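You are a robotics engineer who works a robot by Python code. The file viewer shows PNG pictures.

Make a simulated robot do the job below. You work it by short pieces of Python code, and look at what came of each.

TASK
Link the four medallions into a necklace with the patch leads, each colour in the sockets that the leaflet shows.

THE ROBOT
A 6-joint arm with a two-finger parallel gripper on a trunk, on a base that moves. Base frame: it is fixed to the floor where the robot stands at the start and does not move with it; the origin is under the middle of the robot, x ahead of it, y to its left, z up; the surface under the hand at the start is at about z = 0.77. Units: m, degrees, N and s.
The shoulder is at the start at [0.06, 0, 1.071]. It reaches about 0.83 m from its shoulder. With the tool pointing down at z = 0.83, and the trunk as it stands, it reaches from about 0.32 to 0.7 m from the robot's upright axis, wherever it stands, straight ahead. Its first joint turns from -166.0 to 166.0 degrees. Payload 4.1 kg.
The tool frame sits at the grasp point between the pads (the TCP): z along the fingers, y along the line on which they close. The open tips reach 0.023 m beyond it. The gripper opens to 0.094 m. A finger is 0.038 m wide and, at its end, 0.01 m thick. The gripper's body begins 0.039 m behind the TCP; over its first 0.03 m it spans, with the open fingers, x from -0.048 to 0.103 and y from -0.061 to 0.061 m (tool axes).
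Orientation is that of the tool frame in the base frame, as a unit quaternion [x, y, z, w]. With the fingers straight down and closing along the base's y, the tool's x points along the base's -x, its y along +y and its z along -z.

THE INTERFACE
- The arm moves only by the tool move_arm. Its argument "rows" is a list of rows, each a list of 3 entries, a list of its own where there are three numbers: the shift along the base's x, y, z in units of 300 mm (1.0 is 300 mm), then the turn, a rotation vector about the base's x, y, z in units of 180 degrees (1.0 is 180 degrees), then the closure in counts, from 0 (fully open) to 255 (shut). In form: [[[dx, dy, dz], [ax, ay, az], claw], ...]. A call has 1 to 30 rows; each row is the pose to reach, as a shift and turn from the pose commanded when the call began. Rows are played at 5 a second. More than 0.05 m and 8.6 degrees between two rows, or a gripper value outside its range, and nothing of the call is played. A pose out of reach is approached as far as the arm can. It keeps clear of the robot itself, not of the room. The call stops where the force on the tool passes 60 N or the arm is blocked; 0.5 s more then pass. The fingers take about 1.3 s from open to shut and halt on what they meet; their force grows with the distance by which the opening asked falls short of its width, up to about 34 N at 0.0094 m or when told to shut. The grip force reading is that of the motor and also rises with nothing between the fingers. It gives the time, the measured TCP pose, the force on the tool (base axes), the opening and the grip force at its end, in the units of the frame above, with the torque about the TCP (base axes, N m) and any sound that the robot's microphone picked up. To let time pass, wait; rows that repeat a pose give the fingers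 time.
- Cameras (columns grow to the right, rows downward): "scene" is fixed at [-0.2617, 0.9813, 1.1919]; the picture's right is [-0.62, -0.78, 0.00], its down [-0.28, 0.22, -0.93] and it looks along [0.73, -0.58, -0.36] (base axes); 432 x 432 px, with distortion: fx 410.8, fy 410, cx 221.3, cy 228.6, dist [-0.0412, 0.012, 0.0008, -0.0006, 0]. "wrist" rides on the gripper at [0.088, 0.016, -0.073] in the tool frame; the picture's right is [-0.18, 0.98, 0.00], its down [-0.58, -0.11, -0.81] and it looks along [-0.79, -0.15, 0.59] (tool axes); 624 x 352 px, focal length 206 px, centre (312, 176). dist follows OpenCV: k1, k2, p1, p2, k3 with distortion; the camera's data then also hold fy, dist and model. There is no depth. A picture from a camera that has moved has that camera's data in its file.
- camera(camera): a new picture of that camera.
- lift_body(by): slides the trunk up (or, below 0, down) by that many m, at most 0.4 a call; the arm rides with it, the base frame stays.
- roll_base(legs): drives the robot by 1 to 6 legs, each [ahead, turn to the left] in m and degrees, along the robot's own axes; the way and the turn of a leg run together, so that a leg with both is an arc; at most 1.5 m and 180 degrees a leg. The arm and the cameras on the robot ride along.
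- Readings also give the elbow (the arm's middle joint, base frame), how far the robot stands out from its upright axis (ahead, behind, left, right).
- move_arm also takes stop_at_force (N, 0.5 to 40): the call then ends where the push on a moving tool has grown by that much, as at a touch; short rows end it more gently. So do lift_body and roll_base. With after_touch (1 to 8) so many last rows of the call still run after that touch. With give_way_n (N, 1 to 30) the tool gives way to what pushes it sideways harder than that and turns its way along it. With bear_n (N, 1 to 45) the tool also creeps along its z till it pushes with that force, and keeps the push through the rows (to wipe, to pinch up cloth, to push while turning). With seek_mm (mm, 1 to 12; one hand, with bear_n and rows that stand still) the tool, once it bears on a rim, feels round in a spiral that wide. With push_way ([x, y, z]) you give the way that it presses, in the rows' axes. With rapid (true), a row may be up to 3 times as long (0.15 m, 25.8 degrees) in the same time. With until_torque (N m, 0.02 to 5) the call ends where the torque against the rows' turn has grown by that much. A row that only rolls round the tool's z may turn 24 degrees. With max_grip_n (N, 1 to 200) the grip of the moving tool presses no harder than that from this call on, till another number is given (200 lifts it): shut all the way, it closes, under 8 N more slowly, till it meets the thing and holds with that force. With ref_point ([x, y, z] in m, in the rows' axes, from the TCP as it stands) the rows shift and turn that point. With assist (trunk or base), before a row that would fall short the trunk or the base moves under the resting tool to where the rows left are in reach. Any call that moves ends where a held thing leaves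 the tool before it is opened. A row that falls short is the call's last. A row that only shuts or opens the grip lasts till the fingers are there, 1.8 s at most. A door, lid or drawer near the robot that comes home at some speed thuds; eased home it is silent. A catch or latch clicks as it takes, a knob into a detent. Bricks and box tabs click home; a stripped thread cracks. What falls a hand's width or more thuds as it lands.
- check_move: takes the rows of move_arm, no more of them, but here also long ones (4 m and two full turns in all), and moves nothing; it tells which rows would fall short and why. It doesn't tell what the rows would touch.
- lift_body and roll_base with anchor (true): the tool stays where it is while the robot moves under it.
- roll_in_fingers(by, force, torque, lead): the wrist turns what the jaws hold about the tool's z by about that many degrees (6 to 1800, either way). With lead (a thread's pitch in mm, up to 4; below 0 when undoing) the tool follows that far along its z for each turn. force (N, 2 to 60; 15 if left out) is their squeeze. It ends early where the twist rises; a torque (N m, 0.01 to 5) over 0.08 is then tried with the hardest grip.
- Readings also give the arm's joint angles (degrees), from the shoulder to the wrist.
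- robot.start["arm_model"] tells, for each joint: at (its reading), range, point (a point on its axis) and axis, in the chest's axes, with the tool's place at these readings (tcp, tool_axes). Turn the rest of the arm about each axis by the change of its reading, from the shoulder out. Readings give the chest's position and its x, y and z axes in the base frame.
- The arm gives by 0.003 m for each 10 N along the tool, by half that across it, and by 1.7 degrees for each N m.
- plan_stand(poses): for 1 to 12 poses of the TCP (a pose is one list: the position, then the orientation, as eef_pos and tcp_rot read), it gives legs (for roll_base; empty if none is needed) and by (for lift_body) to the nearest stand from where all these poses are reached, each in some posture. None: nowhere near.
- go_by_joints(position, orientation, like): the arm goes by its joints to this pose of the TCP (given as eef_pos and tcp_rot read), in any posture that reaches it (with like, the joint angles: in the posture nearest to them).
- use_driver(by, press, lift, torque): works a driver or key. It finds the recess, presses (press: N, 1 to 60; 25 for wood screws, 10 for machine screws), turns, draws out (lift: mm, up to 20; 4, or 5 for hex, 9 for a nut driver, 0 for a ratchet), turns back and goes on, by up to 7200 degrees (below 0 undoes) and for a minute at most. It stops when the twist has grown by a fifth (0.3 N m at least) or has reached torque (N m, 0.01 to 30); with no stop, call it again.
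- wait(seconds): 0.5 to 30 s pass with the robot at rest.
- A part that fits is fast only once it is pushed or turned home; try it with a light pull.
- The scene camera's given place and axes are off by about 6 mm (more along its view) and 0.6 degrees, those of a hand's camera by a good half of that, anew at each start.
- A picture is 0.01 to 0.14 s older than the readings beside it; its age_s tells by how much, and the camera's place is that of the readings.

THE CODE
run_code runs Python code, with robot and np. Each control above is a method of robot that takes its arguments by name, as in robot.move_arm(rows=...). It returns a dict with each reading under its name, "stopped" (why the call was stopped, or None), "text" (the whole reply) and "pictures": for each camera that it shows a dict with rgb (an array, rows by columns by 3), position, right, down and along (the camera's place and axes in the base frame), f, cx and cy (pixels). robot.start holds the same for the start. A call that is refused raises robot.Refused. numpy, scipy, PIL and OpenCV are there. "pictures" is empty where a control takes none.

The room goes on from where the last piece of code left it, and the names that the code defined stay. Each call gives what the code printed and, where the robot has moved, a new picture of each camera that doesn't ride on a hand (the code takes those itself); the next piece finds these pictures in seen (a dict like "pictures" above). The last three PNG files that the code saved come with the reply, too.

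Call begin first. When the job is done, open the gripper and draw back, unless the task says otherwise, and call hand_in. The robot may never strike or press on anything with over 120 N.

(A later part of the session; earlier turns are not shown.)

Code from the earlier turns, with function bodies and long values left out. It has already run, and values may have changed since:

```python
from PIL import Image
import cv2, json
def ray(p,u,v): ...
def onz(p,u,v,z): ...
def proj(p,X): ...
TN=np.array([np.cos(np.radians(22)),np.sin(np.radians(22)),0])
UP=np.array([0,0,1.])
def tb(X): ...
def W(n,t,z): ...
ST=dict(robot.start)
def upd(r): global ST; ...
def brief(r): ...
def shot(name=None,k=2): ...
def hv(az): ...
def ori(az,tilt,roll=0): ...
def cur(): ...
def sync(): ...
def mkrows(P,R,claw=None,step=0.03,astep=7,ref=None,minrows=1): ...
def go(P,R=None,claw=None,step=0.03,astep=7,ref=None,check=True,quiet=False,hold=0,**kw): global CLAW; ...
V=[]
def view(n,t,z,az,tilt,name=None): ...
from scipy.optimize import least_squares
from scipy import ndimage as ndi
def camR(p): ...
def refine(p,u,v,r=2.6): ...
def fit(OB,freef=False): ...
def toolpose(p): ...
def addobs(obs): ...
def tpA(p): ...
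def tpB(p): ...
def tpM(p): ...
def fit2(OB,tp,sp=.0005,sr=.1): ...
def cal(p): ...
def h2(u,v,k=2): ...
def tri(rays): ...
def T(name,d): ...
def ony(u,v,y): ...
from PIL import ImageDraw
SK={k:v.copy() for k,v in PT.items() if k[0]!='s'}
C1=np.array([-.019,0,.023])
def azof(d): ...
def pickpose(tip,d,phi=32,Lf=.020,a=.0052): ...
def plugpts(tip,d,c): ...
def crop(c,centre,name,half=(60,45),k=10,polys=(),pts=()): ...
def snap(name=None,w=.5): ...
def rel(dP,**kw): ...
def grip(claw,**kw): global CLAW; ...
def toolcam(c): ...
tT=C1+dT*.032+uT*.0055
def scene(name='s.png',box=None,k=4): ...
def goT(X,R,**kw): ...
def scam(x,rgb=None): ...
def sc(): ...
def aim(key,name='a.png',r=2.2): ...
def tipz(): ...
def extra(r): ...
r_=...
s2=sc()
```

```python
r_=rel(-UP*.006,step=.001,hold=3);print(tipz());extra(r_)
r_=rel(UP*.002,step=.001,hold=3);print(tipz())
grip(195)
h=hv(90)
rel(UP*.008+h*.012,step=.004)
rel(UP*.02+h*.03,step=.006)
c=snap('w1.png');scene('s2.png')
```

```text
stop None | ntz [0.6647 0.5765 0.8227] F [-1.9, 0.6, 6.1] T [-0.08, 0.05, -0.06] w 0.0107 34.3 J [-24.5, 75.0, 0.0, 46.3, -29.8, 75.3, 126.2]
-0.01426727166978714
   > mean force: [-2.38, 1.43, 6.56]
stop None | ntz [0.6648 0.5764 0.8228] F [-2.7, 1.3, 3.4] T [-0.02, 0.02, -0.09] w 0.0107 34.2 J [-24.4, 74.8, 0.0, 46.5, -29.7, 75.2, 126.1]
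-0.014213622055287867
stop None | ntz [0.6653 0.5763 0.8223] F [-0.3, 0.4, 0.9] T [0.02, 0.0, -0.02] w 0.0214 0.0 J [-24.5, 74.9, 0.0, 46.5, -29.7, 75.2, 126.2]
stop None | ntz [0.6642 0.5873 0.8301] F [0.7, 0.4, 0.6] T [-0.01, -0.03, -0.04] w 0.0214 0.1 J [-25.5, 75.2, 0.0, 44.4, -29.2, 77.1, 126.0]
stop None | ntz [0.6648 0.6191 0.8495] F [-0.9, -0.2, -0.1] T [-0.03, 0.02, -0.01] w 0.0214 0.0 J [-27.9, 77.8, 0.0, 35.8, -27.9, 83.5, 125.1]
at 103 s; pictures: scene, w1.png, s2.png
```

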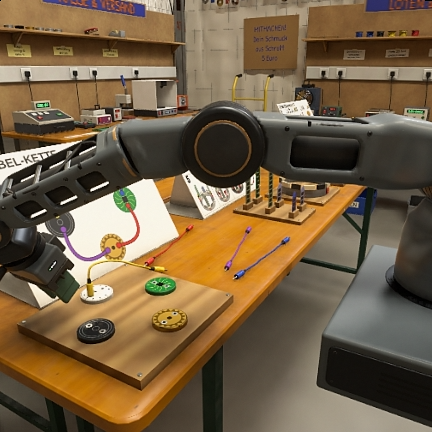

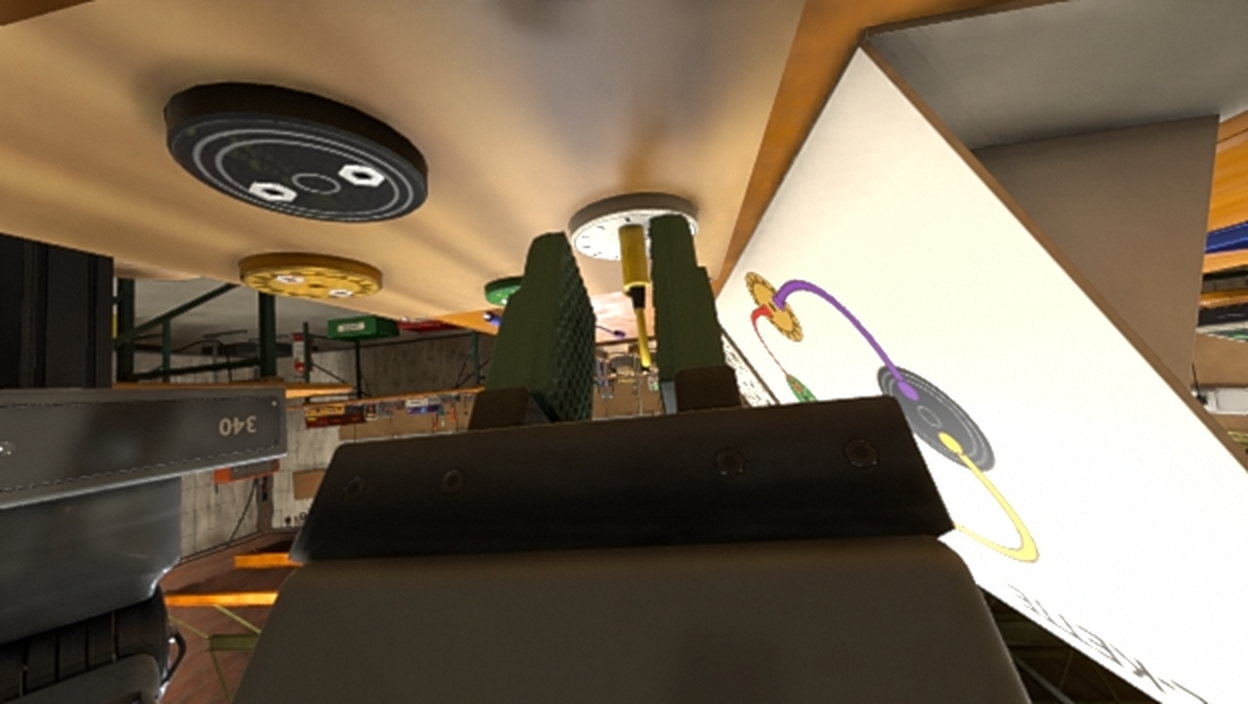

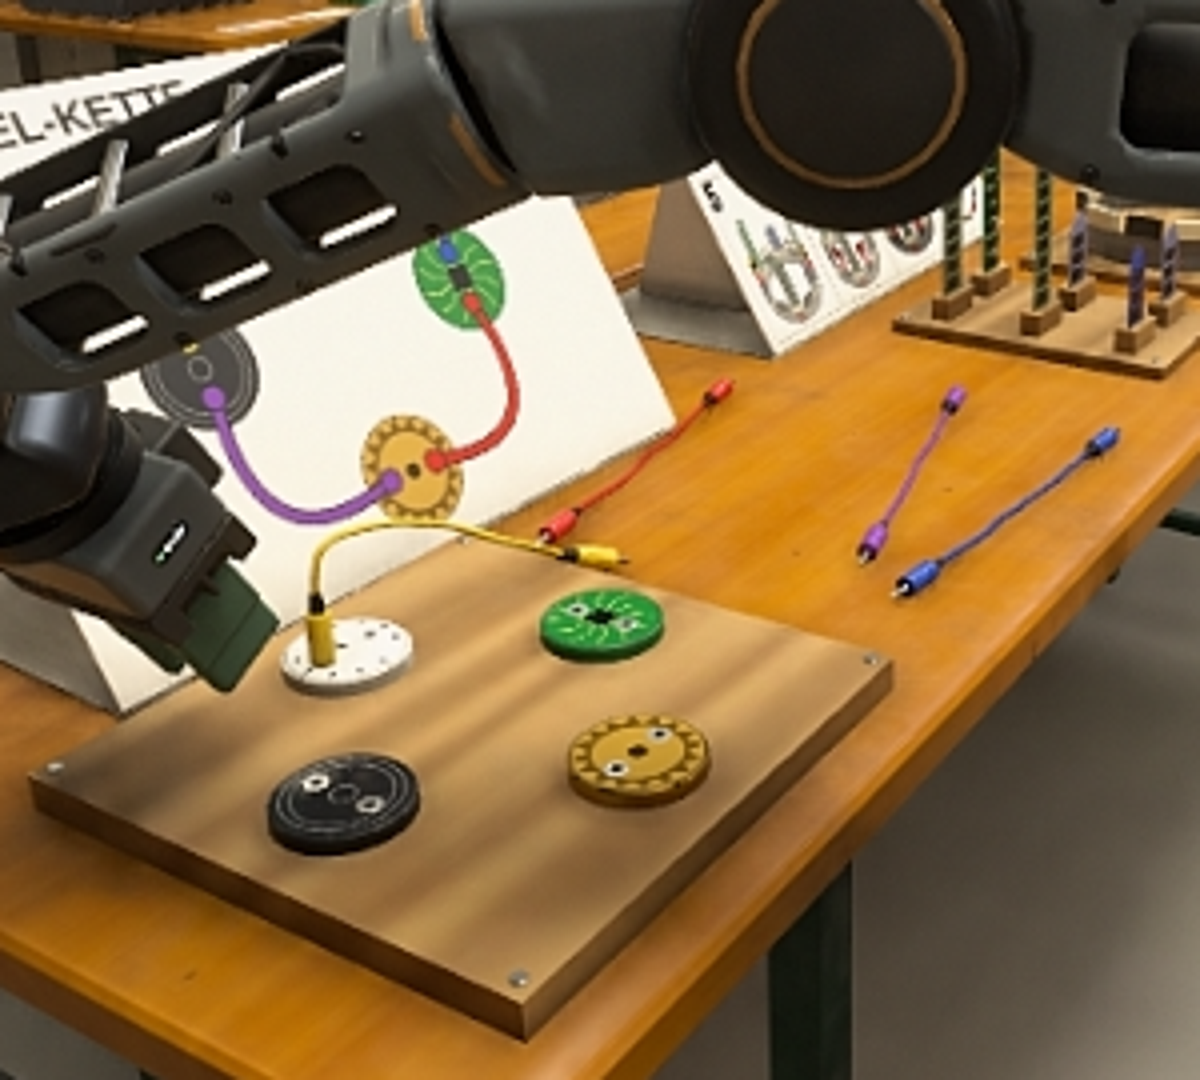

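```python
rel(UP*.09-TN*.03,quiet=True)
go(W(.58,.52,.95),ori(150,0),quiet=True)
view(.66,.40,.87,180,10,'w1.png')
view(.63,.40,.87,240,35,'w2.png')
print(len(V))
```

```text
25 [1.4, 59.9, 0.0, 62.9, -0.2, 67.8, -1.7]
26 [-7.2, 61.7, 0.0, 64.9, -27.8, 78.0, -41.0]
27
at 112 s; pictures: scene, w1.png, w2.png
```

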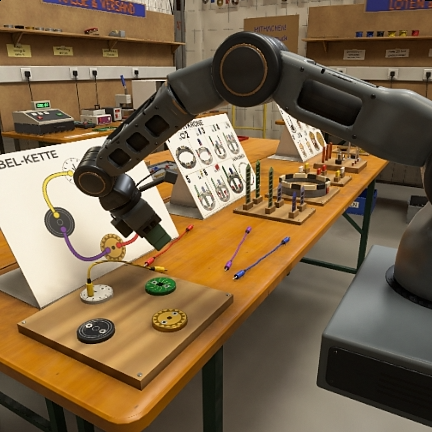

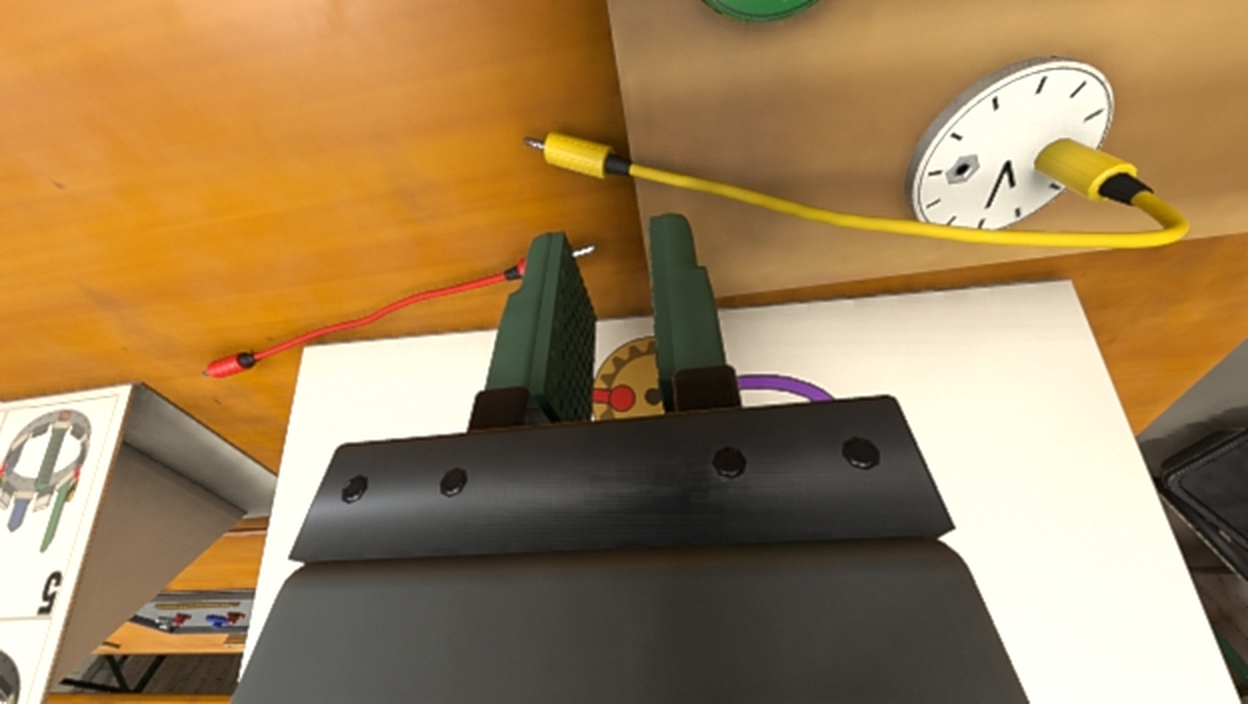

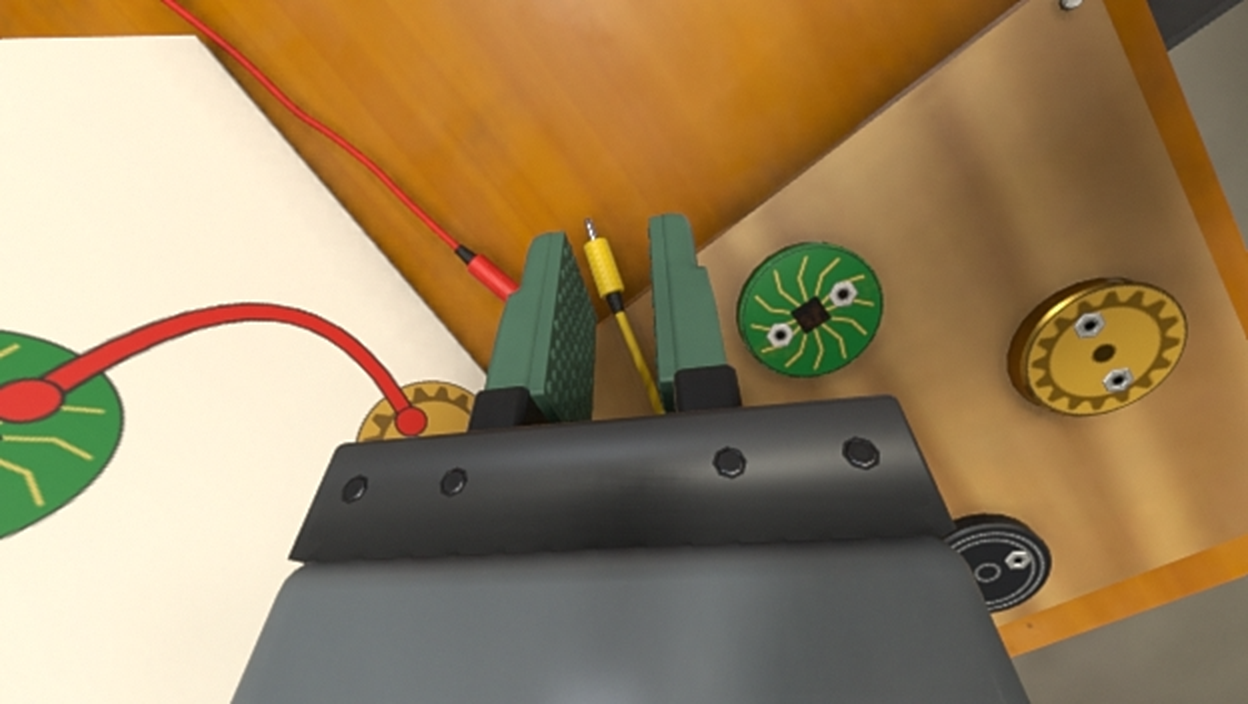

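```python
SS=[0,.014,.040,.050]
def fitplug(views,z0=.785,zfix=None):
    # views: list of (cam,[tip,front,back,boot] px or None, weight)
    c0,p0_,_=views[0];a=onz(c0,*p0_[0],z0);b=onz(c0,*p0_[3],z0)
    def un(x):
        return x[:3],hv(x[3])*np.cos(np.radians(x[4]))+UP*np.sin(np.radians(x[4]))
    def res(x):
        t,d=un(x);o=[]
        for c,ps,w in views:
            for s_,q in zip(SS,ps):
                if q is not None:o+=list((proj(c,t-d*s_)[0]-q)*w)
        if zfix is not None:o+=[((t-d*.027)[2]-zfix)*3e3,x[4]*.5]
        return o
    r=least_squares(res,np.r_[a,azof(a-b),0],x_scale=[.001]*3+[1,1]);t,d=un(r.x)
    print('tip',tb(t).round(4),'az %.1f el %.1f'%(r.x[3]%360,r.x[4]),'mid',tb(t-d*.027).round(4),'boot',tb(t-d*.05).round(4),'rms',np.sqrt(np.mean(r.fun**2)).round(2))
    return t,d
def H(*ps): return [None if p is None else np.array(h2(*p)) for p in ps]
def HS(*ps): return [None if p is None else np.array(h2(*p,4))+[10,130] for p in ps]
def overlay(cams,tip,d,name='a.png',half=(40,40),k=7):
    ims=[]
    for c in cams:
        hh,kk=(half,k) if 'dist' not in c else ((half[0]//2,half[1]//2),2*k)
        crop(c,proj(c,tip-d*.025)[0],'/tmp/t.png',half=hh,k=kk,polys=[plugpts(tip,d,c)]);ims.append(np.array(Image.open('/tmp/t.png')))
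    Image.fromarray(np.hstack(ims)).save(name)
s2=sc();ca,cb=cal(V[25]),cal(V[26])
tip,d=fitplug([(ca,H((524,141),(549,148),(606,162),(630,169)),1),(cb,H((589,219),(597,244),(611,292),(619,312)),1),(s2,HS((630,561),None,None,(565,552)),1)])
overlay([ca,cb,s2],tip,d)
cab=[tri([ray(ca,*h2(*a)),ray(s2,*HS(b)[0])]) for a,b in [((900,228),(470,529)),((1100,240),(400,524))]]
print([(tb(x).round(3),e) for x,e in cab])
```

```text
tip [0.6329 0.3615 0.7715] az 255.5 el -27.7 mid [0.6389 0.3846 0.784 ] boot [0.644  0.4044 0.7947] rms 0.78
[(array([0.648, 0.477, 0.841]), [np.float64(9.2), np.float64(9.2)]), (array([0.651, 0.515, 0.858]), [np.float64(6.7), np.float64(6.7)])]
at 112 s; pictures: t.png, a.png
```

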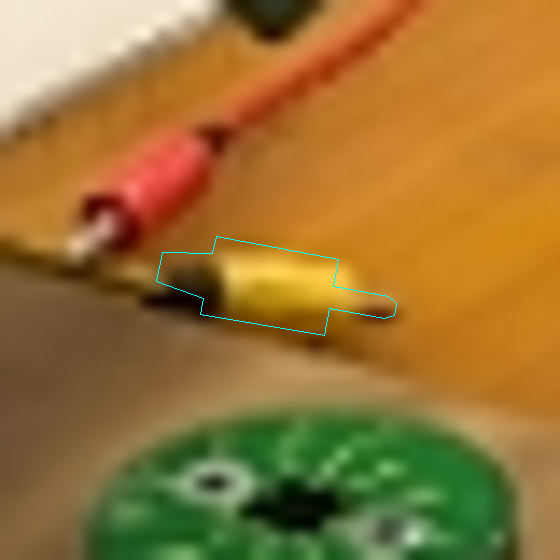

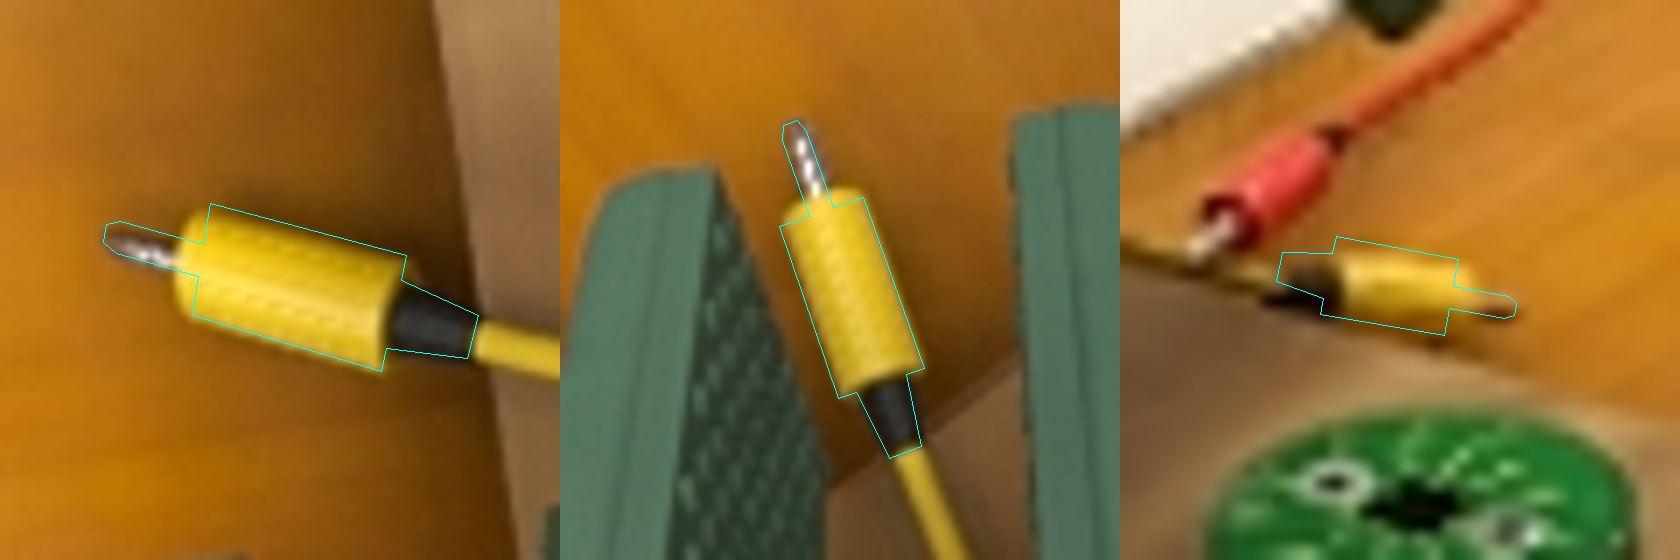

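```python
def crop(c,centre,name,half=(60,45),k=10,polys=(),pts=(),dots=()):
    u,v=np.round(centre).astype(int);u0,v0=u-half[0],v-half[1]
    im=Image.fromarray(c['rgb']).crop((u0,v0,u+half[0],v+half[1])).resize((2*half[0]*k,2*half[1]*k),Image.BICUBIC)
    dr=ImageDraw.Draw(im);f=lambda q:((q[0]-u0+.5)*k-.5,(q[1]-v0+.5)*k-.5)
    for P in polys:
        q=[f(a) for a in proj(c,P)];dr.line(q+q[:1],fill=(0,255,255),width=1)
    for P in dots:
        x,y=f(proj(c,P)[0]);dr.ellipse([x-1,y-1,x+1,y+1],fill=(0,255,255))
    for P in pts:
        x,y=f(proj(c,P)[0]);dr.line([x-7,y,x+7,y],fill=(255,0,255));dr.line([x,y-7,x,y+7],fill=(255,0,255))
    if name: im.save(name)
    return im
def contour(tip,d,c):
    e=c['position']-(tip-d*.027);w=e-d*(e@d);w/=np.linalg.norm(w);v=np.cross(d,w)
    P=[];Tn=[]
    for sg in(1,-1):
        for s_ in np.linspace(.017,.037,8):P.append(tip-d*s_+sg*v*.006);Tn.append(d)
        for s_ in (.003,.005,.007):P.append(tip-d*s_+sg*v*.00175);Tn.append(d)
        for s_ in (.046,.048):P.append(tip-d*s_+sg*v*(.0040-(s_-.04)*.15));Tn.append(d)
    for s_,sgn in((.014,1),(.040,-1)):
        facing=((c['position']-(tip-d*s_))@d)*sgn>0
        for a in np.radians([-62,-48,-35,35,48,62]+([] if facing else [-15,0,15])):
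            sw=-1 if facing else 1
            P.append(tip-d*s_+.006*(sw*w*np.cos(a)+v*np.sin(a)));Tn.append(-sw*w*np.sin(a)+v*np.cos(a))
    P.append(tip);Tn.append(v)
    return np.array(P),np.array(Tn)
def edgefit(cams,tip,d,rng=(2.5,1.5,1.2),prior=None,zfix=None):
    def un(x): return x[:3],hv(x[3])*np.cos(np.radians(x[4]))+UP*np.sin(np.radians(x[4]))
    x=np.r_[tip,azof(d),np.degrees(np.arcsin(d[2]))]
    labs=[cv2.cvtColor(c['rgb'],cv2.COLOR_RGB2LAB).astype(float) for c in cams]
    for R_ in rng:
        M=[]
        for c,L in zip(cams,labs):
            P,Tn=contour(*un(x),c);q=proj(c,P);t_=proj(c,P+Tn*1e-4)-q;n_=np.c_[-t_[:,1],t_[:,0]];n_/=np.linalg.norm(n_,axis=1)[:,None]
            ss=np.arange(-R_,R_+.01,.1);tg=[];wt=[]
            for qi,ni in zip(q,n_):
                def smp(o): pp=qi+np.outer(ss+o,ni);return np.array([ndi.map_coordinates(L[...,k],[pp[:,1],pp[:,0]],order=1,mode='nearest') for k in range(3)])
                g=np.linalg.norm((smp(.6)-smp(-.6))*np.array([.6,1,1])[:,None],axis=0);j=g.argmax()
                w=np.clip(g-.8*g[j],0,None);tg.append(qi+ni*(w@ss)/max(w.sum(),1e-9));wt.append(0 if j in(0,len(ss)-1) else min(1,g[j]/12))
            M.append((np.array(tg),n_,np.array(wt),len(P)))
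        def res(y):
            o=[]
            for c,(tg,n_,wt,n) in zip(cams,M):
                P,_=contour(*un(y),c)
                o.append(((proj(c,P)-tg)*n_).sum(1)*wt if len(P)==n else np.zeros(n))
            if zfix is not None: t_,d_=un(y);o.append([((t_-d_*.027)[2]-zfix)*5e3,y[4]*1.])
            return np.concatenate(o)
        r=least_squares(res,x,x_scale=[.001]*3+[1,1],loss='soft_l1',f_scale=.3);x=r.x
    t,d=un(x);print('tip',tb(t).round(4),'az %.1f el %.1f'%(x[3]%360,x[4]),'mid',tb(t-d*.027).round(4),'boot',tb(t-d*.05).round(4),'rms',np.sqrt(np.mean(r.fun**2)).round(2))
    return t,d
def overlay(cams,tip,d,name='a.png',half=(36,36),k=8):
    ims=[]
    for c in cams:
        hh,kk=(half,k) if 'dist' not in c else ((half[0]//2,half[1]//2),2*k)
        ims.append(np.array(crop(c,proj(c,tip-d*.025)[0],None,half=hh,k=kk,dots=contour(tip,d,c)[0])))
    Image.fromarray(np.hstack(ims)).save(name)
tip,d=edgefit([ca,cb],tip,d)
tip,d=edgefit([ca,cb,s2],tip,d)
overlay([ca,cb,s2],tip,d)
for az in(90,75,60,50):
    R=ori(az,-30);print(az,robot.check_move(rows=mkrows(SK['KF']-R@tT,R,step=.05,astep=8.5))['text'])
```

```text
tip [0.6344 0.3632 0.7701] az 258.7 el -34.4 mid [0.6388 0.385  0.7853] boot [0.6426 0.4037 0.7983] rms 0.43
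tip [0.6345 0.3632 0.7699] az 258.7 el -34.6 mid [0.6389 0.385  0.7852] boot [0.6425 0.4036 0.7982] rms 0.44
90 every row is in reach
75 every row is in reach
60 every row is in reach
50 would fall short: row 18, 19, 20, 21 (row 18: joint 6 at its end (1 is at the shoulder); short by 0.007 m and 5.0 degrees; another posture of the arm reaches the last pose; with assist the robot looks for a place from which the rows are in reach)
at 112 s; pictures: scene, a.png
```

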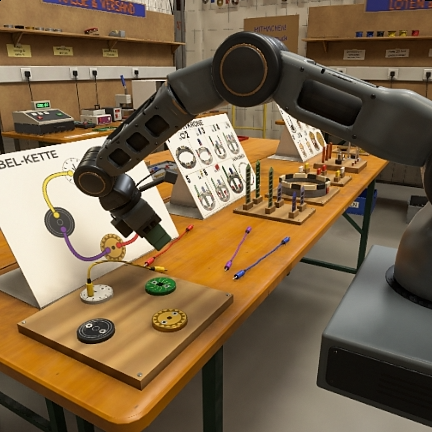

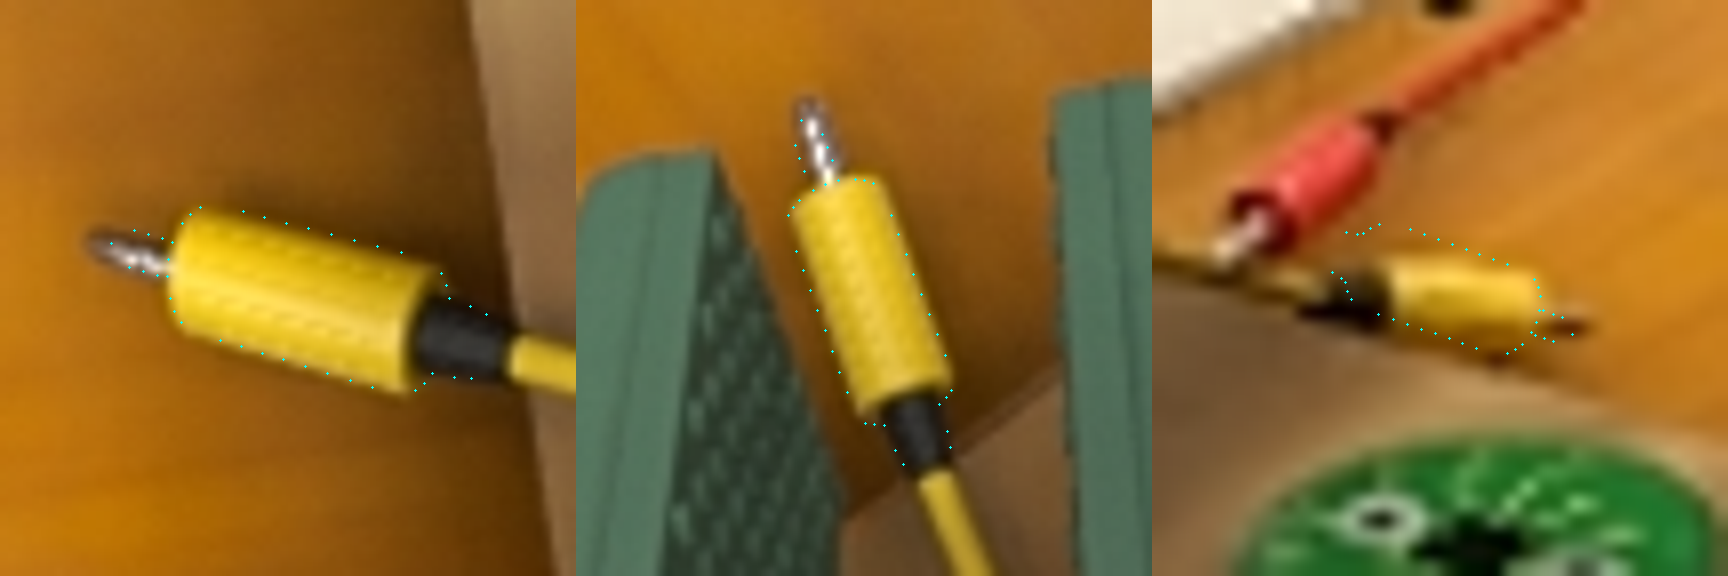

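```python
DIM=np.array([.0145,.0395,.0057,.00175,.0035])
def contour(tip,d,c,D=None,facing=None):
    s1,s2_,rh,rp,rb=DIM if D is None else D
    e=c['position']-(tip-d*.027);w=e-d*(e@d);w/=np.linalg.norm(w);v=np.cross(d,w)
    P=[];Tn=[]
    for sg in(1,-1):
        for s_ in np.linspace(s1+.003,s2_-.003,8):P.append(tip-d*s_+sg*v*rh);Tn.append(d)
        for s_ in (.004,.006,.008):P.append(tip-d*s_+sg*v*rp);Tn.append(d)
        for s_ in (.005,.007):P.append(tip-d*(s2_+s_)+sg*v*(rb-(s_-.002)*.15));Tn.append(d)
    for s_,sgn in((s1,1),(s2_,-1)):
        # the rim's near half is an edge of the coloured handle in either case
        for a in np.radians([-60,-45,-30,-15,0,15,30,45,60]):
            P.append(tip-d*s_+rh*(w*np.cos(a)+v*np.sin(a)));Tn.append(-w*np.sin(a)+v*np.cos(a))
    for k in range(3):P.append(tip);Tn.append(v)
    return np.array(P),np.array(Tn)
def edgefit(cams,tip,d,rng=(2.5,1.5,1.2,1.2),zfix=None,dims=False,elfix=None):
    def un(x): return x[:3],hv(x[3])*np.cos(np.radians(x[4]))+UP*np.sin(np.radians(x[4]))
    x=np.r_[tip,azof(d),np.degrees(np.arcsin(d[2])),DIM]
    labs=[cv2.cvtColor(c['rgb'],cv2.COLOR_RGB2LAB).astype(float) for c in cams]
    for R_ in rng:
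        M=[]
        for c,L in zip(cams,labs):
            P,Tn=contour(*un(x),c,x[5:]);q=proj(c,P);t_=proj(c,P+Tn*1e-4)-q;n_=np.c_[-t_[:,1],t_[:,0]];n_/=np.linalg.norm(n_,axis=1)[:,None]
            ss=np.arange(-R_,R_+.01,.1);tg=[];wt=[]
            for qi,ni in zip(q,n_):
                def smp(o): pp=qi+np.outer(ss+o,ni);return np.array([ndi.map_coordinates(L[...,k],[pp[:,1],pp[:,0]],order=1,mode='nearest') for k in range(3)])
                g=np.linalg.norm((smp(.6)-smp(-.6))*np.array([.4,1,1])[:,None],axis=0);j=g.argmax()
                w=np.clip(g-.8*g[j],0,None);tg.append(qi+ni*(w@ss)/max(w.sum(),1e-9));wt.append(0 if j in(0,len(ss)-1) else min(1,g[j]/12))
            M.append((np.array(tg),n_,np.array(wt)))
        def res(y):
            o=[((proj(c,contour(*un(y),c,y[5:])[0])-tg)*n_).sum(1)*wt for c,(tg,n_,wt) in zip(cams,M)]
            if zfix is not None: t_,d_=un(y);o.append(np.repeat([((t_-d_*.027)[2]-zfix)*2e3],8))
            if elfix is not None: o.append(np.repeat([(y[4]-elfix)*.5],8))
            o.append((y[5:]-DIM)*(10 if dims else 1e6))
            return np.concatenate(o)
        r=least_squares(res,x,x_scale=[.001]*3+[1,1]+[.001]*5,loss='soft_l1',f_scale=.3);x=r.x
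    t,d=un(x);print('tip',tb(t).round(4),'az %.1f el %.1f'%(x[3]%360,x[4]),'mid',tb(t-d*.027).round(4),'boot',tb(t-d*.05).round(4),'rms',np.sqrt(np.mean(r.fun**2)).round(2),(x[5:]*1e3).round(2) if dims else '')
    return t,d
cs=[cal(V[i]) for i in(10,11,12,13,14)]
t1,d1=edgefit([cs[3]],W(.5806,.3085,.7762),hv(109.7),zfix=.7762,elfix=0,dims=True)
t1,d1=edgefit([cs[2]],W(.5806,.3085,.7762),hv(109.7),zfix=.7762,elfix=0,dims=True)
t2,d2=edgefit([cs[4]],W(.5157,.3076,.7762),hv(103),zfix=.7762,elfix=0,dims=True,rng=(3.5,2.5,1.5,1.2))
t3,d3=edgefit([cs[4]],W(.6829,.3798,.7762),hv(100),zfix=.7762,elfix=0,dims=True,rng=(3.5,2.5,1.5,1.2))
Image.fromarray(np.hstack([np.array(crop(c_,proj(c_,t_-d_*.025)[0],None,half=(30,45),k=8,dots=contour(t_,d_,c_)[0])) for c_,t_,d_ in((cs[2],t1,d1),(cs[4],t2,d2),(cs[4],t3,d3))])).save('a.png')
```

```text
tip [0.5808 0.3081 0.7762] az 109.8 el -0.0 mid [0.59   0.2827 0.7762] boot [0.5977 0.2611 0.7762] rms 0.14 [13.77 39.82  5.77  0.    3.54]
tip [0.5802 0.3075 0.7762] az 110.8 el 0.0 mid [0.5898 0.2823 0.7762] boot [0.598  0.2608 0.7762] rms 0.13 [12.27 38.35  5.68  0.7   3.6 ]
tip [0.5138 0.3083 0.7762] az 106.5 el -0.0 mid [0.5215 0.2824 0.7762] boot [0.528  0.2603 0.7762] rms 0.31 [12.93 39.88  4.82  0.1   3.45]
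tip [0.6832 0.381  0.7762] az 99.9 el -0.0 mid [0.6878 0.3544 0.7762] boot [0.6918 0.3318 0.7762] rms 0.19 [13.7  40.67  5.58  1.64  3.68]
at 112 s; pictures: a.png
```

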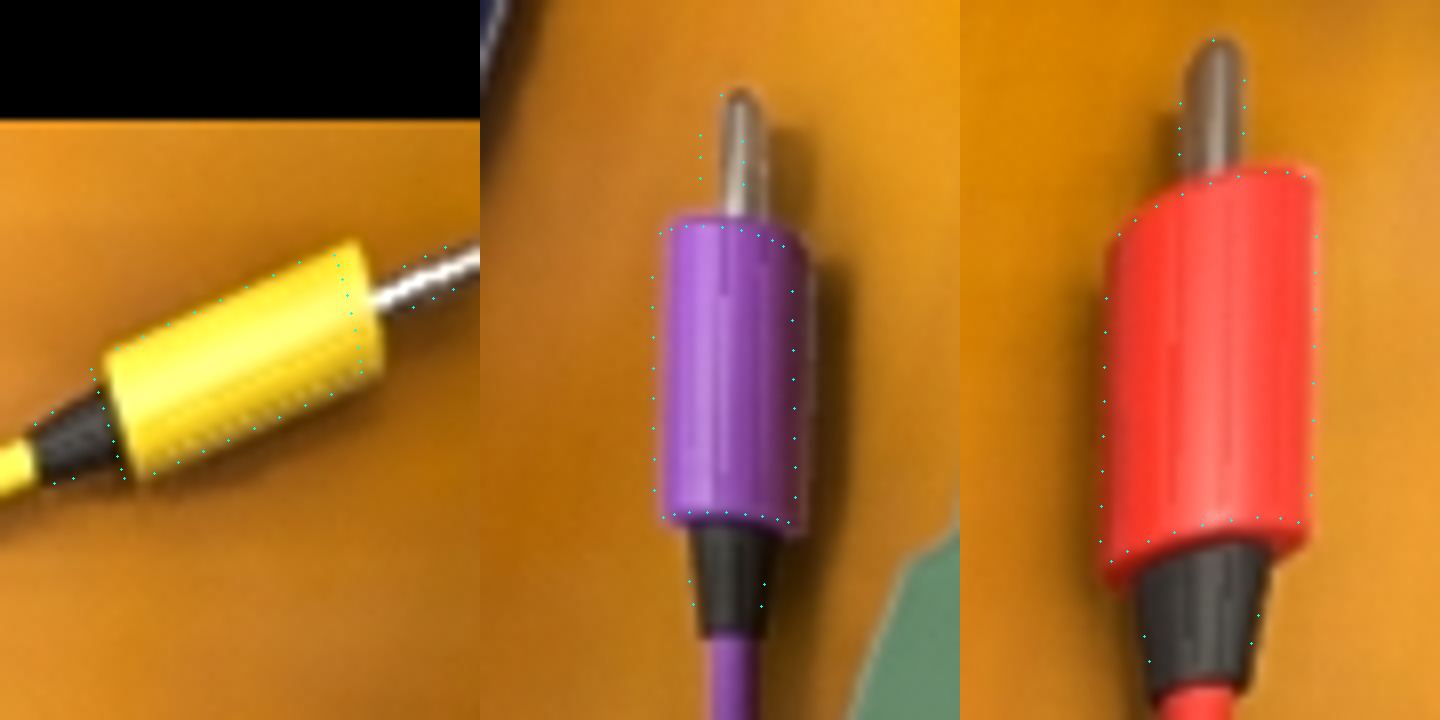

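```python
DIM=np.array([.0138,.0398,.00575,.00175,.0036])
go(W(.60,.34,.90),ori(190,0),quiet=True)
view(.61,.32,.83,190,-20,'w1.png');cc=cal(V[-1])
tip=W(.6335,.361,.7722);d=hv(257)*np.cos(np.radians(22))-UP*np.sin(np.radians(22))
tip,d=edgefit([ca,cb,cc],tip,d,rng=(3,2.5,2,1.5,1.2))
overlay([cc,ca,s2],tip,d,half=(44,30),k=6)
```

```text
27 [13.2, 46.0, 0.0, 101.2, 28.1, 16.5, -49.5]
tip [0.6334 0.3609 0.7705] az 253.4 el -22.5 mid [0.6405 0.3848 0.7808] boot [0.6465 0.4052 0.7896] rms 0.45
at 116 s; pictures: scene, w1.png, a.png
```

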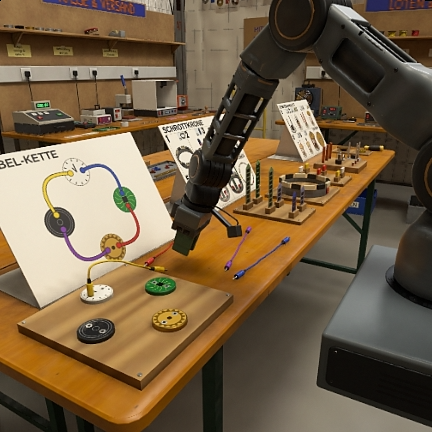

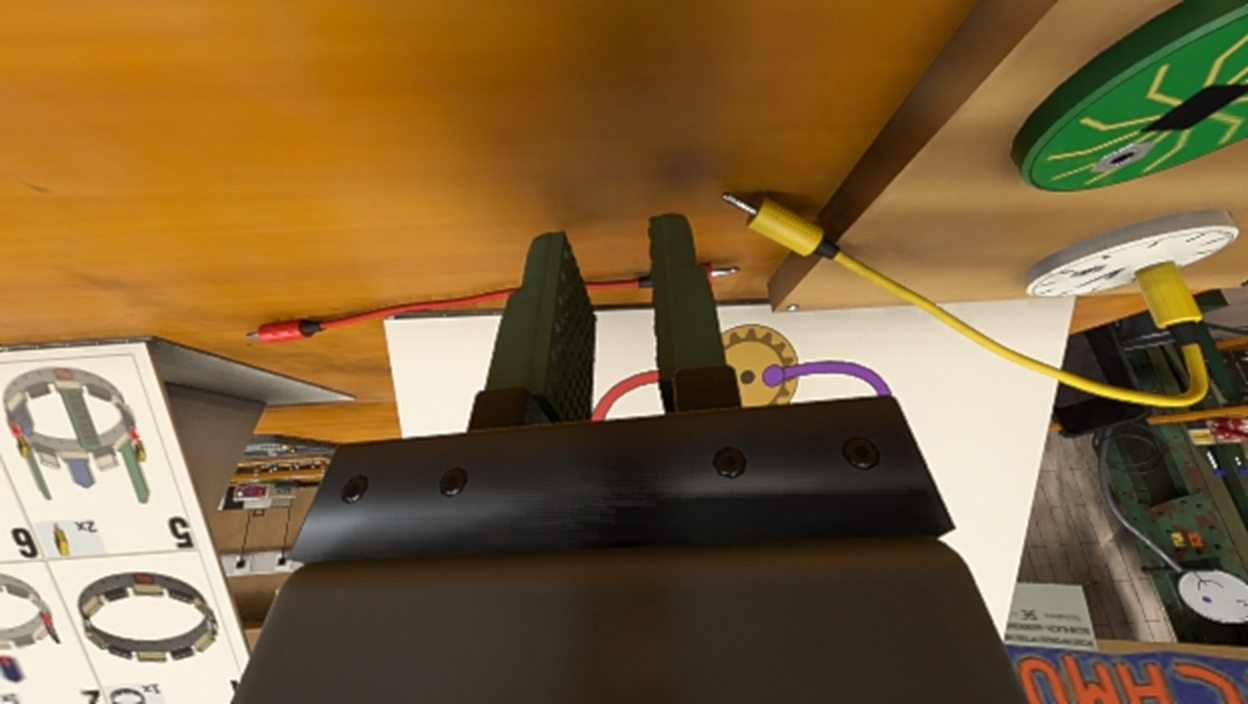

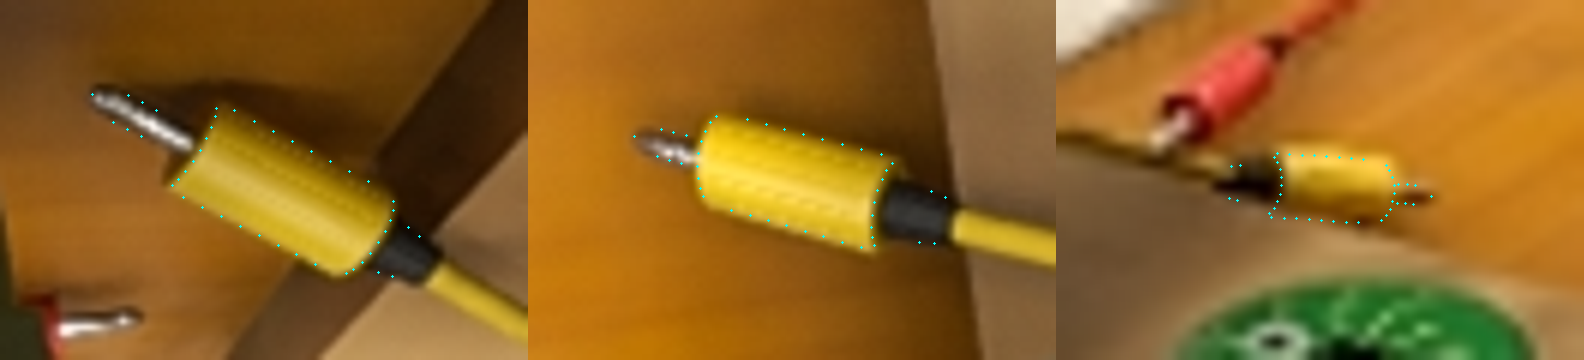

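```python
def edgefit(cams,tip,d,rng=(3,2.5,2,1.5,1.2),zfix=None,elfix=None,azfix=None,off=True,tipz=None):
    def un(x): return x[:3],hv(x[3])*np.cos(np.radians(x[4]))+UP*np.sin(np.radians(x[4]))
    n=len(cams);x=np.r_[tip,azof(d),np.degrees(np.arcsin(d[2])),np.zeros(2*n)]
    labs=[cv2.cvtColor(c['rgb'],cv2.COLOR_RGB2LAB).astype(float) for c in cams]
    for R_ in rng:
        M=[]
        for i,(c,L) in enumerate(zip(cams,labs)):
            P,Tn=contour(*un(x),c);q=proj(c,P);t_=proj(c,P+Tn*1e-4)-q;n_=np.c_[-t_[:,1],t_[:,0]];n_/=np.linalg.norm(n_,axis=1)[:,None];q=q+x[5+2*i:7+2*i]
            ss=np.arange(-R_,R_+.01,.1);tg=[];wt=[]
            for qi,ni in zip(q,n_):
                def smp(o): pp=qi+np.outer(ss+o,ni);return np.array([ndi.map_coordinates(L[...,k],[pp[:,1],pp[:,0]],order=1,mode='nearest') for k in range(3)])
                g=np.linalg.norm((smp(.6)-smp(-.6))*np.array([.4,1,1])[:,None],axis=0);j=g.argmax()
                w=np.clip(g-.8*g[j],0,None);tg.append(qi+ni*(w@ss)/max(w.sum(),1e-9));wt.append(0 if j in(0,len(ss)-1) else min(1,g[j]/12))
            wt=np.array(wt);wt[[8,9,10,21,22,23]]*=.3
            M.append((np.array(tg),n_,wt))
        def res(y):
            o=[((proj(c,contour(*un(y),c)[0])+y[5+2*i:7+2*i]-tg)*n_).sum(1)*wt for i,(c,(tg,n_,wt)) in enumerate(zip(cams,M))]
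            if zfix is not None: t_,d_=un(y);o.append(np.repeat([((t_-d_*.027)[2]-zfix)*2e3],8))
            if tipz is not None: o.append(np.repeat([(y[2]-tipz)*2e3],8))
            if elfix is not None: o.append(np.repeat([(y[4]-elfix)*.5],8))
            if azfix is not None: o.append(np.repeat([(y[3]-azfix)*.5],8))
            o.append(y[5:]*(.25 if off and n>1 else 100))
            return np.concatenate(o)
        r=least_squares(res,x,x_scale=[.001]*3+[1,1]+[1]*(2*n),loss='soft_l1',f_scale=.3);x=r.x
    t,d=un(x);print('tip',tb(t).round(4),'az %.1f el %.1f'%(x[3]%360,x[4]),'mid',tb(t-d*.027).round(4),'boot',tb(t-d*.05).round(4),'rms',np.sqrt(np.mean(r.fun**2)).round(2),x[5:].round(1))
    return t,d
tip,d=edgefit([ca,cb,cc],tip,d)
PHI=33
P,R=pickpose(tip,d,PHI,.0215,.007)
print('C1',tb(P+R@C1))
rel(UP*.07,quiet=True)
go(P+UP*.08,R,claw=170,quiet=True)
go(P+UP*.03,R,step=.01)
c=snap('w1.png');s2=sc();scene('s.png')
t1,d1=edgefit([c],tip,d,tipz=tip[2],elfix=np.degrees(np.arcsin(d[2])))
overlay([c,s2],t1,d1)
```

```text
tip [0.6327 0.3613 0.7728] az 254.0 el -23.3 mid [0.6395 0.3851 0.7835] boot [0.6454 0.4054 0.7926] rms 0.25 [ 0.4  0.5  0.7 -0.2 -1.6 -2.5]
C1 [0.64244131 0.39528158 0.78040076]
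stop None | ntz [0.6426 0.3903 0.8397] F [0.2, -0.3, -0.7] T [0.04, 0.02, -0.01] w 0.0316 0.0 J [-7.2, 63.1, 0.0, 68.1, -33.9, 67.8, -48.6]
tip [0.6328 0.3605 0.7728] az 253.9 el -23.3 mid [0.6397 0.3843 0.7835] boot [0.6456 0.4046 0.7926] rms 0.14 [ 0. -0.]
at 122 s; pictures: scene, w1.png, s.png, a.png
```

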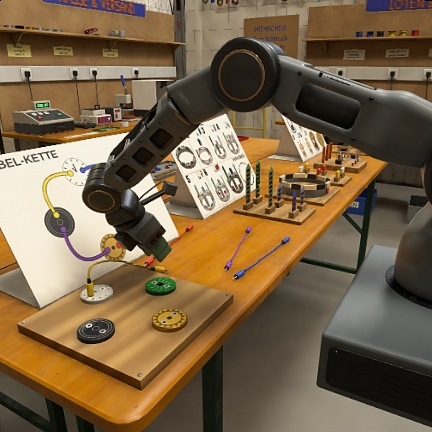

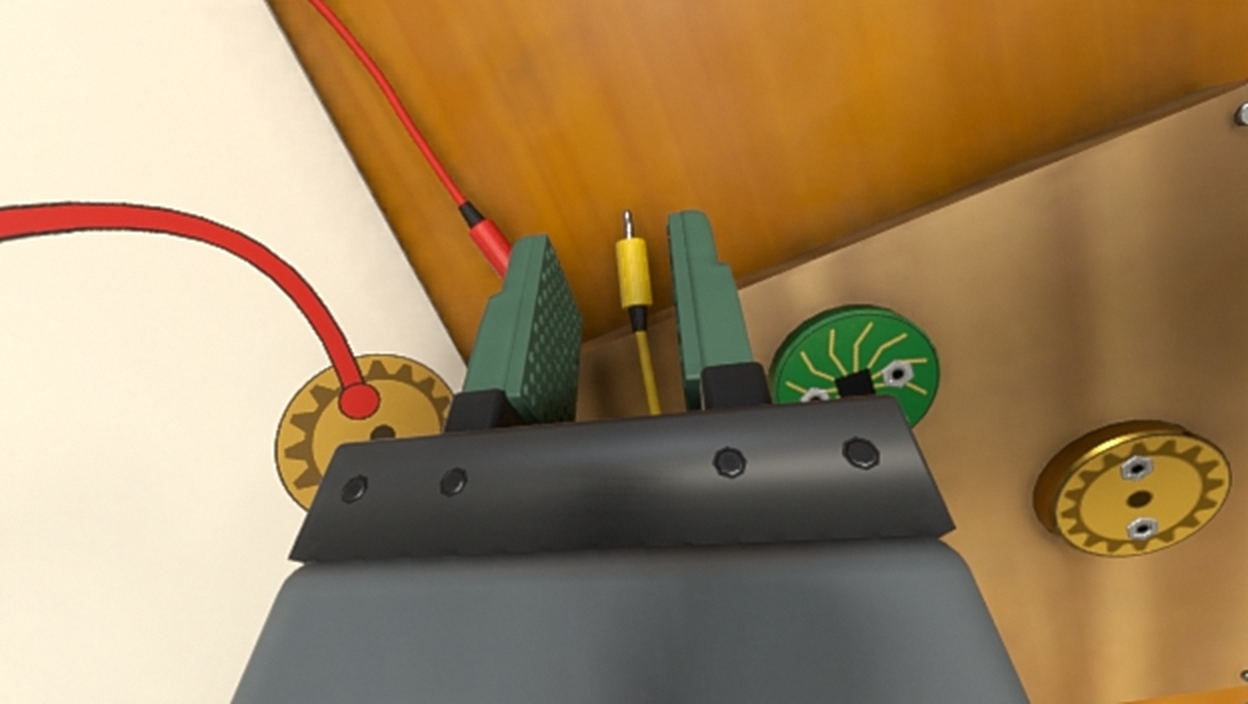

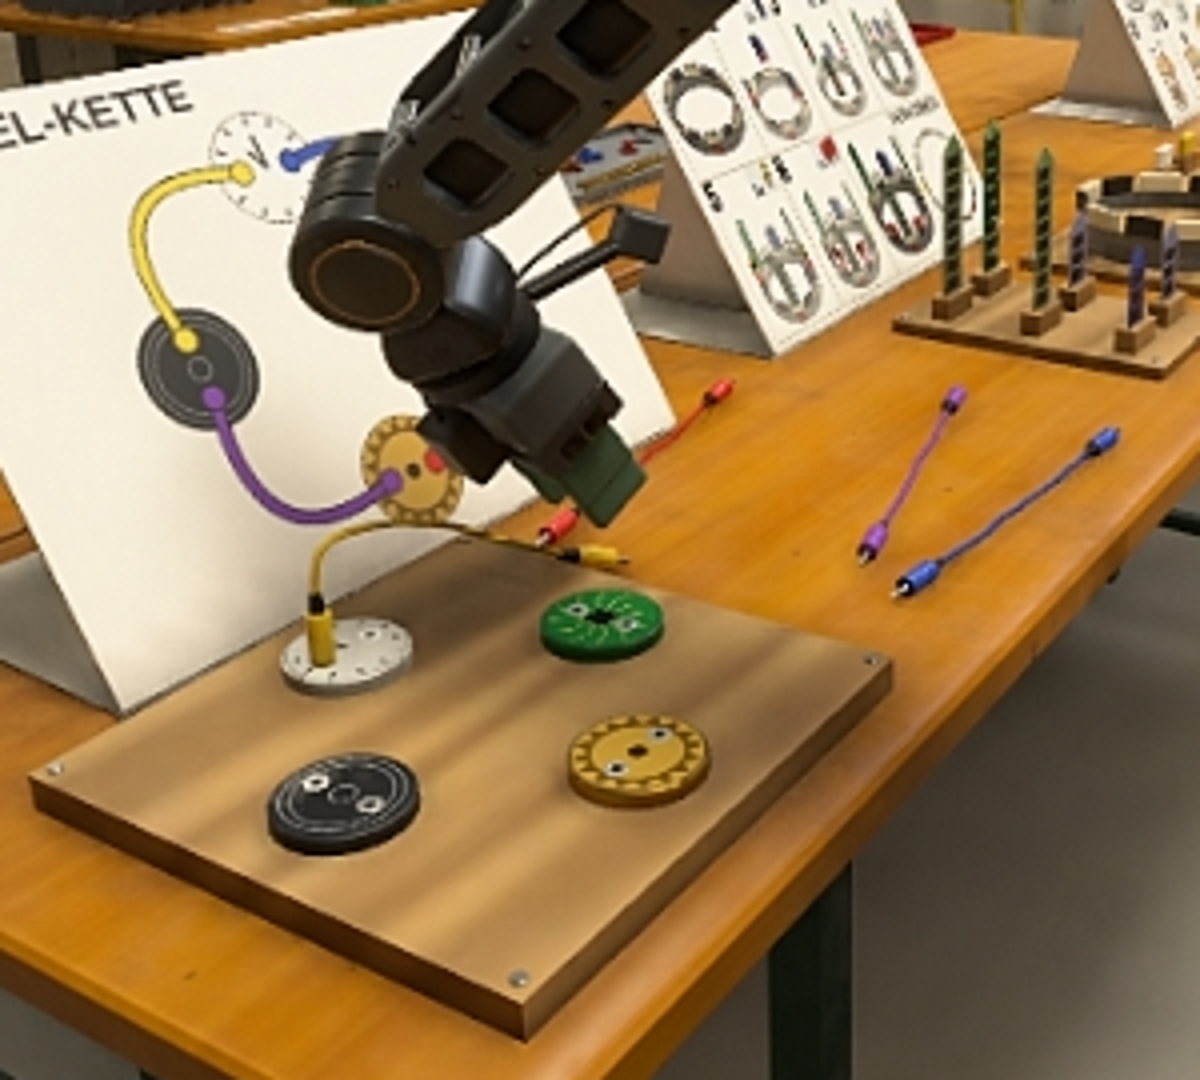

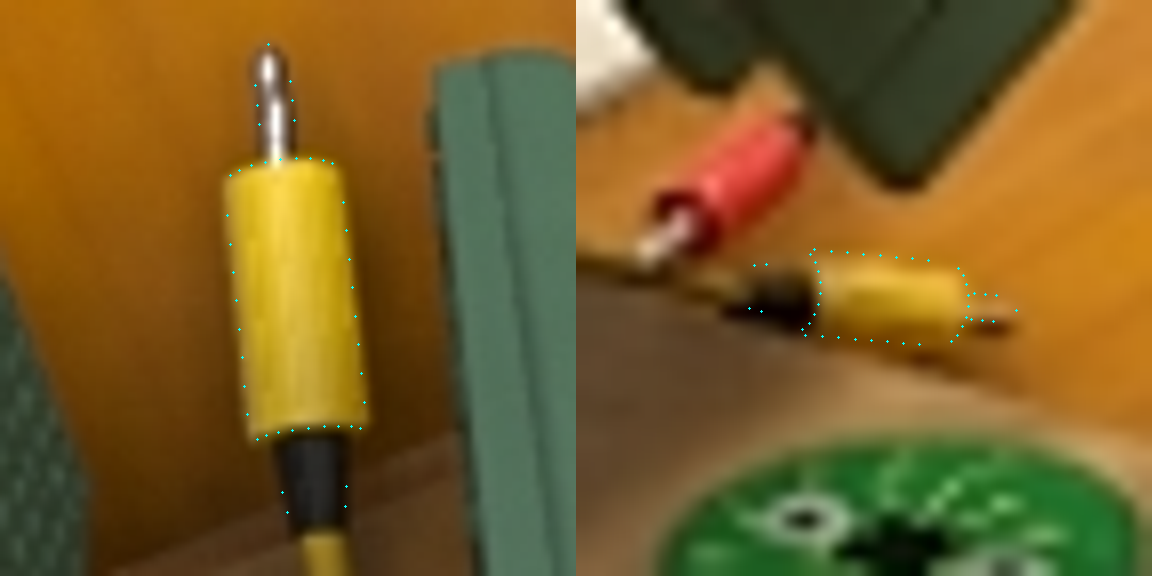

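```python
EL=-22.5
tip,d=edgefit([c],t1,d1,tipz=.7719,elfix=EL)
P,R=pickpose(tip,d,PHI,.0215,.007)
r_=go(P,R,step=.003,stop_at_force=3)
c=snap('w1.png');s2=sc()
t1,d1=edgefit([c],tip,d,tipz=.7719,elfix=EL)
def report(c,t,d):
    tt=c['R'].T@(t-c['P']);dd=c['R'].T@d;u=np.array([dd[2],0,-dd[0]])
    print('tip in tool',(tt*1e3).round(1),'phi %.1f yaw %.1f Lf %.1f a %.1f ygrip %.1f'%(np.degrees(np.arctan2(dd[0],dd[2])),np.degrees(np.arcsin(dd[1])),((tt-C1)@dd-.014)*1e3,(tt-C1)@u*1e3,(tt-dd*.035)[1]*1e3))
    return tt,dd
report(c,t1,d1)
overlay([c,s2],t1,d1);scene('s.png')
```

```text
tip [0.6329 0.3605 0.7719] az 253.8 el -22.5 mid [0.6398 0.3844 0.7822] boot [0.6458 0.4048 0.7911] rms 0.15 [-0.  0.]
stop None | ntz [0.6435 0.3912 0.8089] F [-0.4, 0.0, -0.2] T [0.01, -0.03, 0.0] w 0.0316 0.1 J [-7.4, 67.5, 0.0, 65.2, -34.8, 67.0, -47.3]
tip [0.6315 0.3594 0.7719] az 252.6 el -22.6 mid [0.6389 0.3832 0.7823] boot [0.6452 0.4035 0.7911] rms 0.16 [ 0. -0.]
tip in tool [ 6.3  2.  49.8] phi 32.5 yaw 1.3 Lf 22.2 a 7.0 ygrip 1.2
at 125 s; pictures: scene, w1.png, a.png, s.png
```

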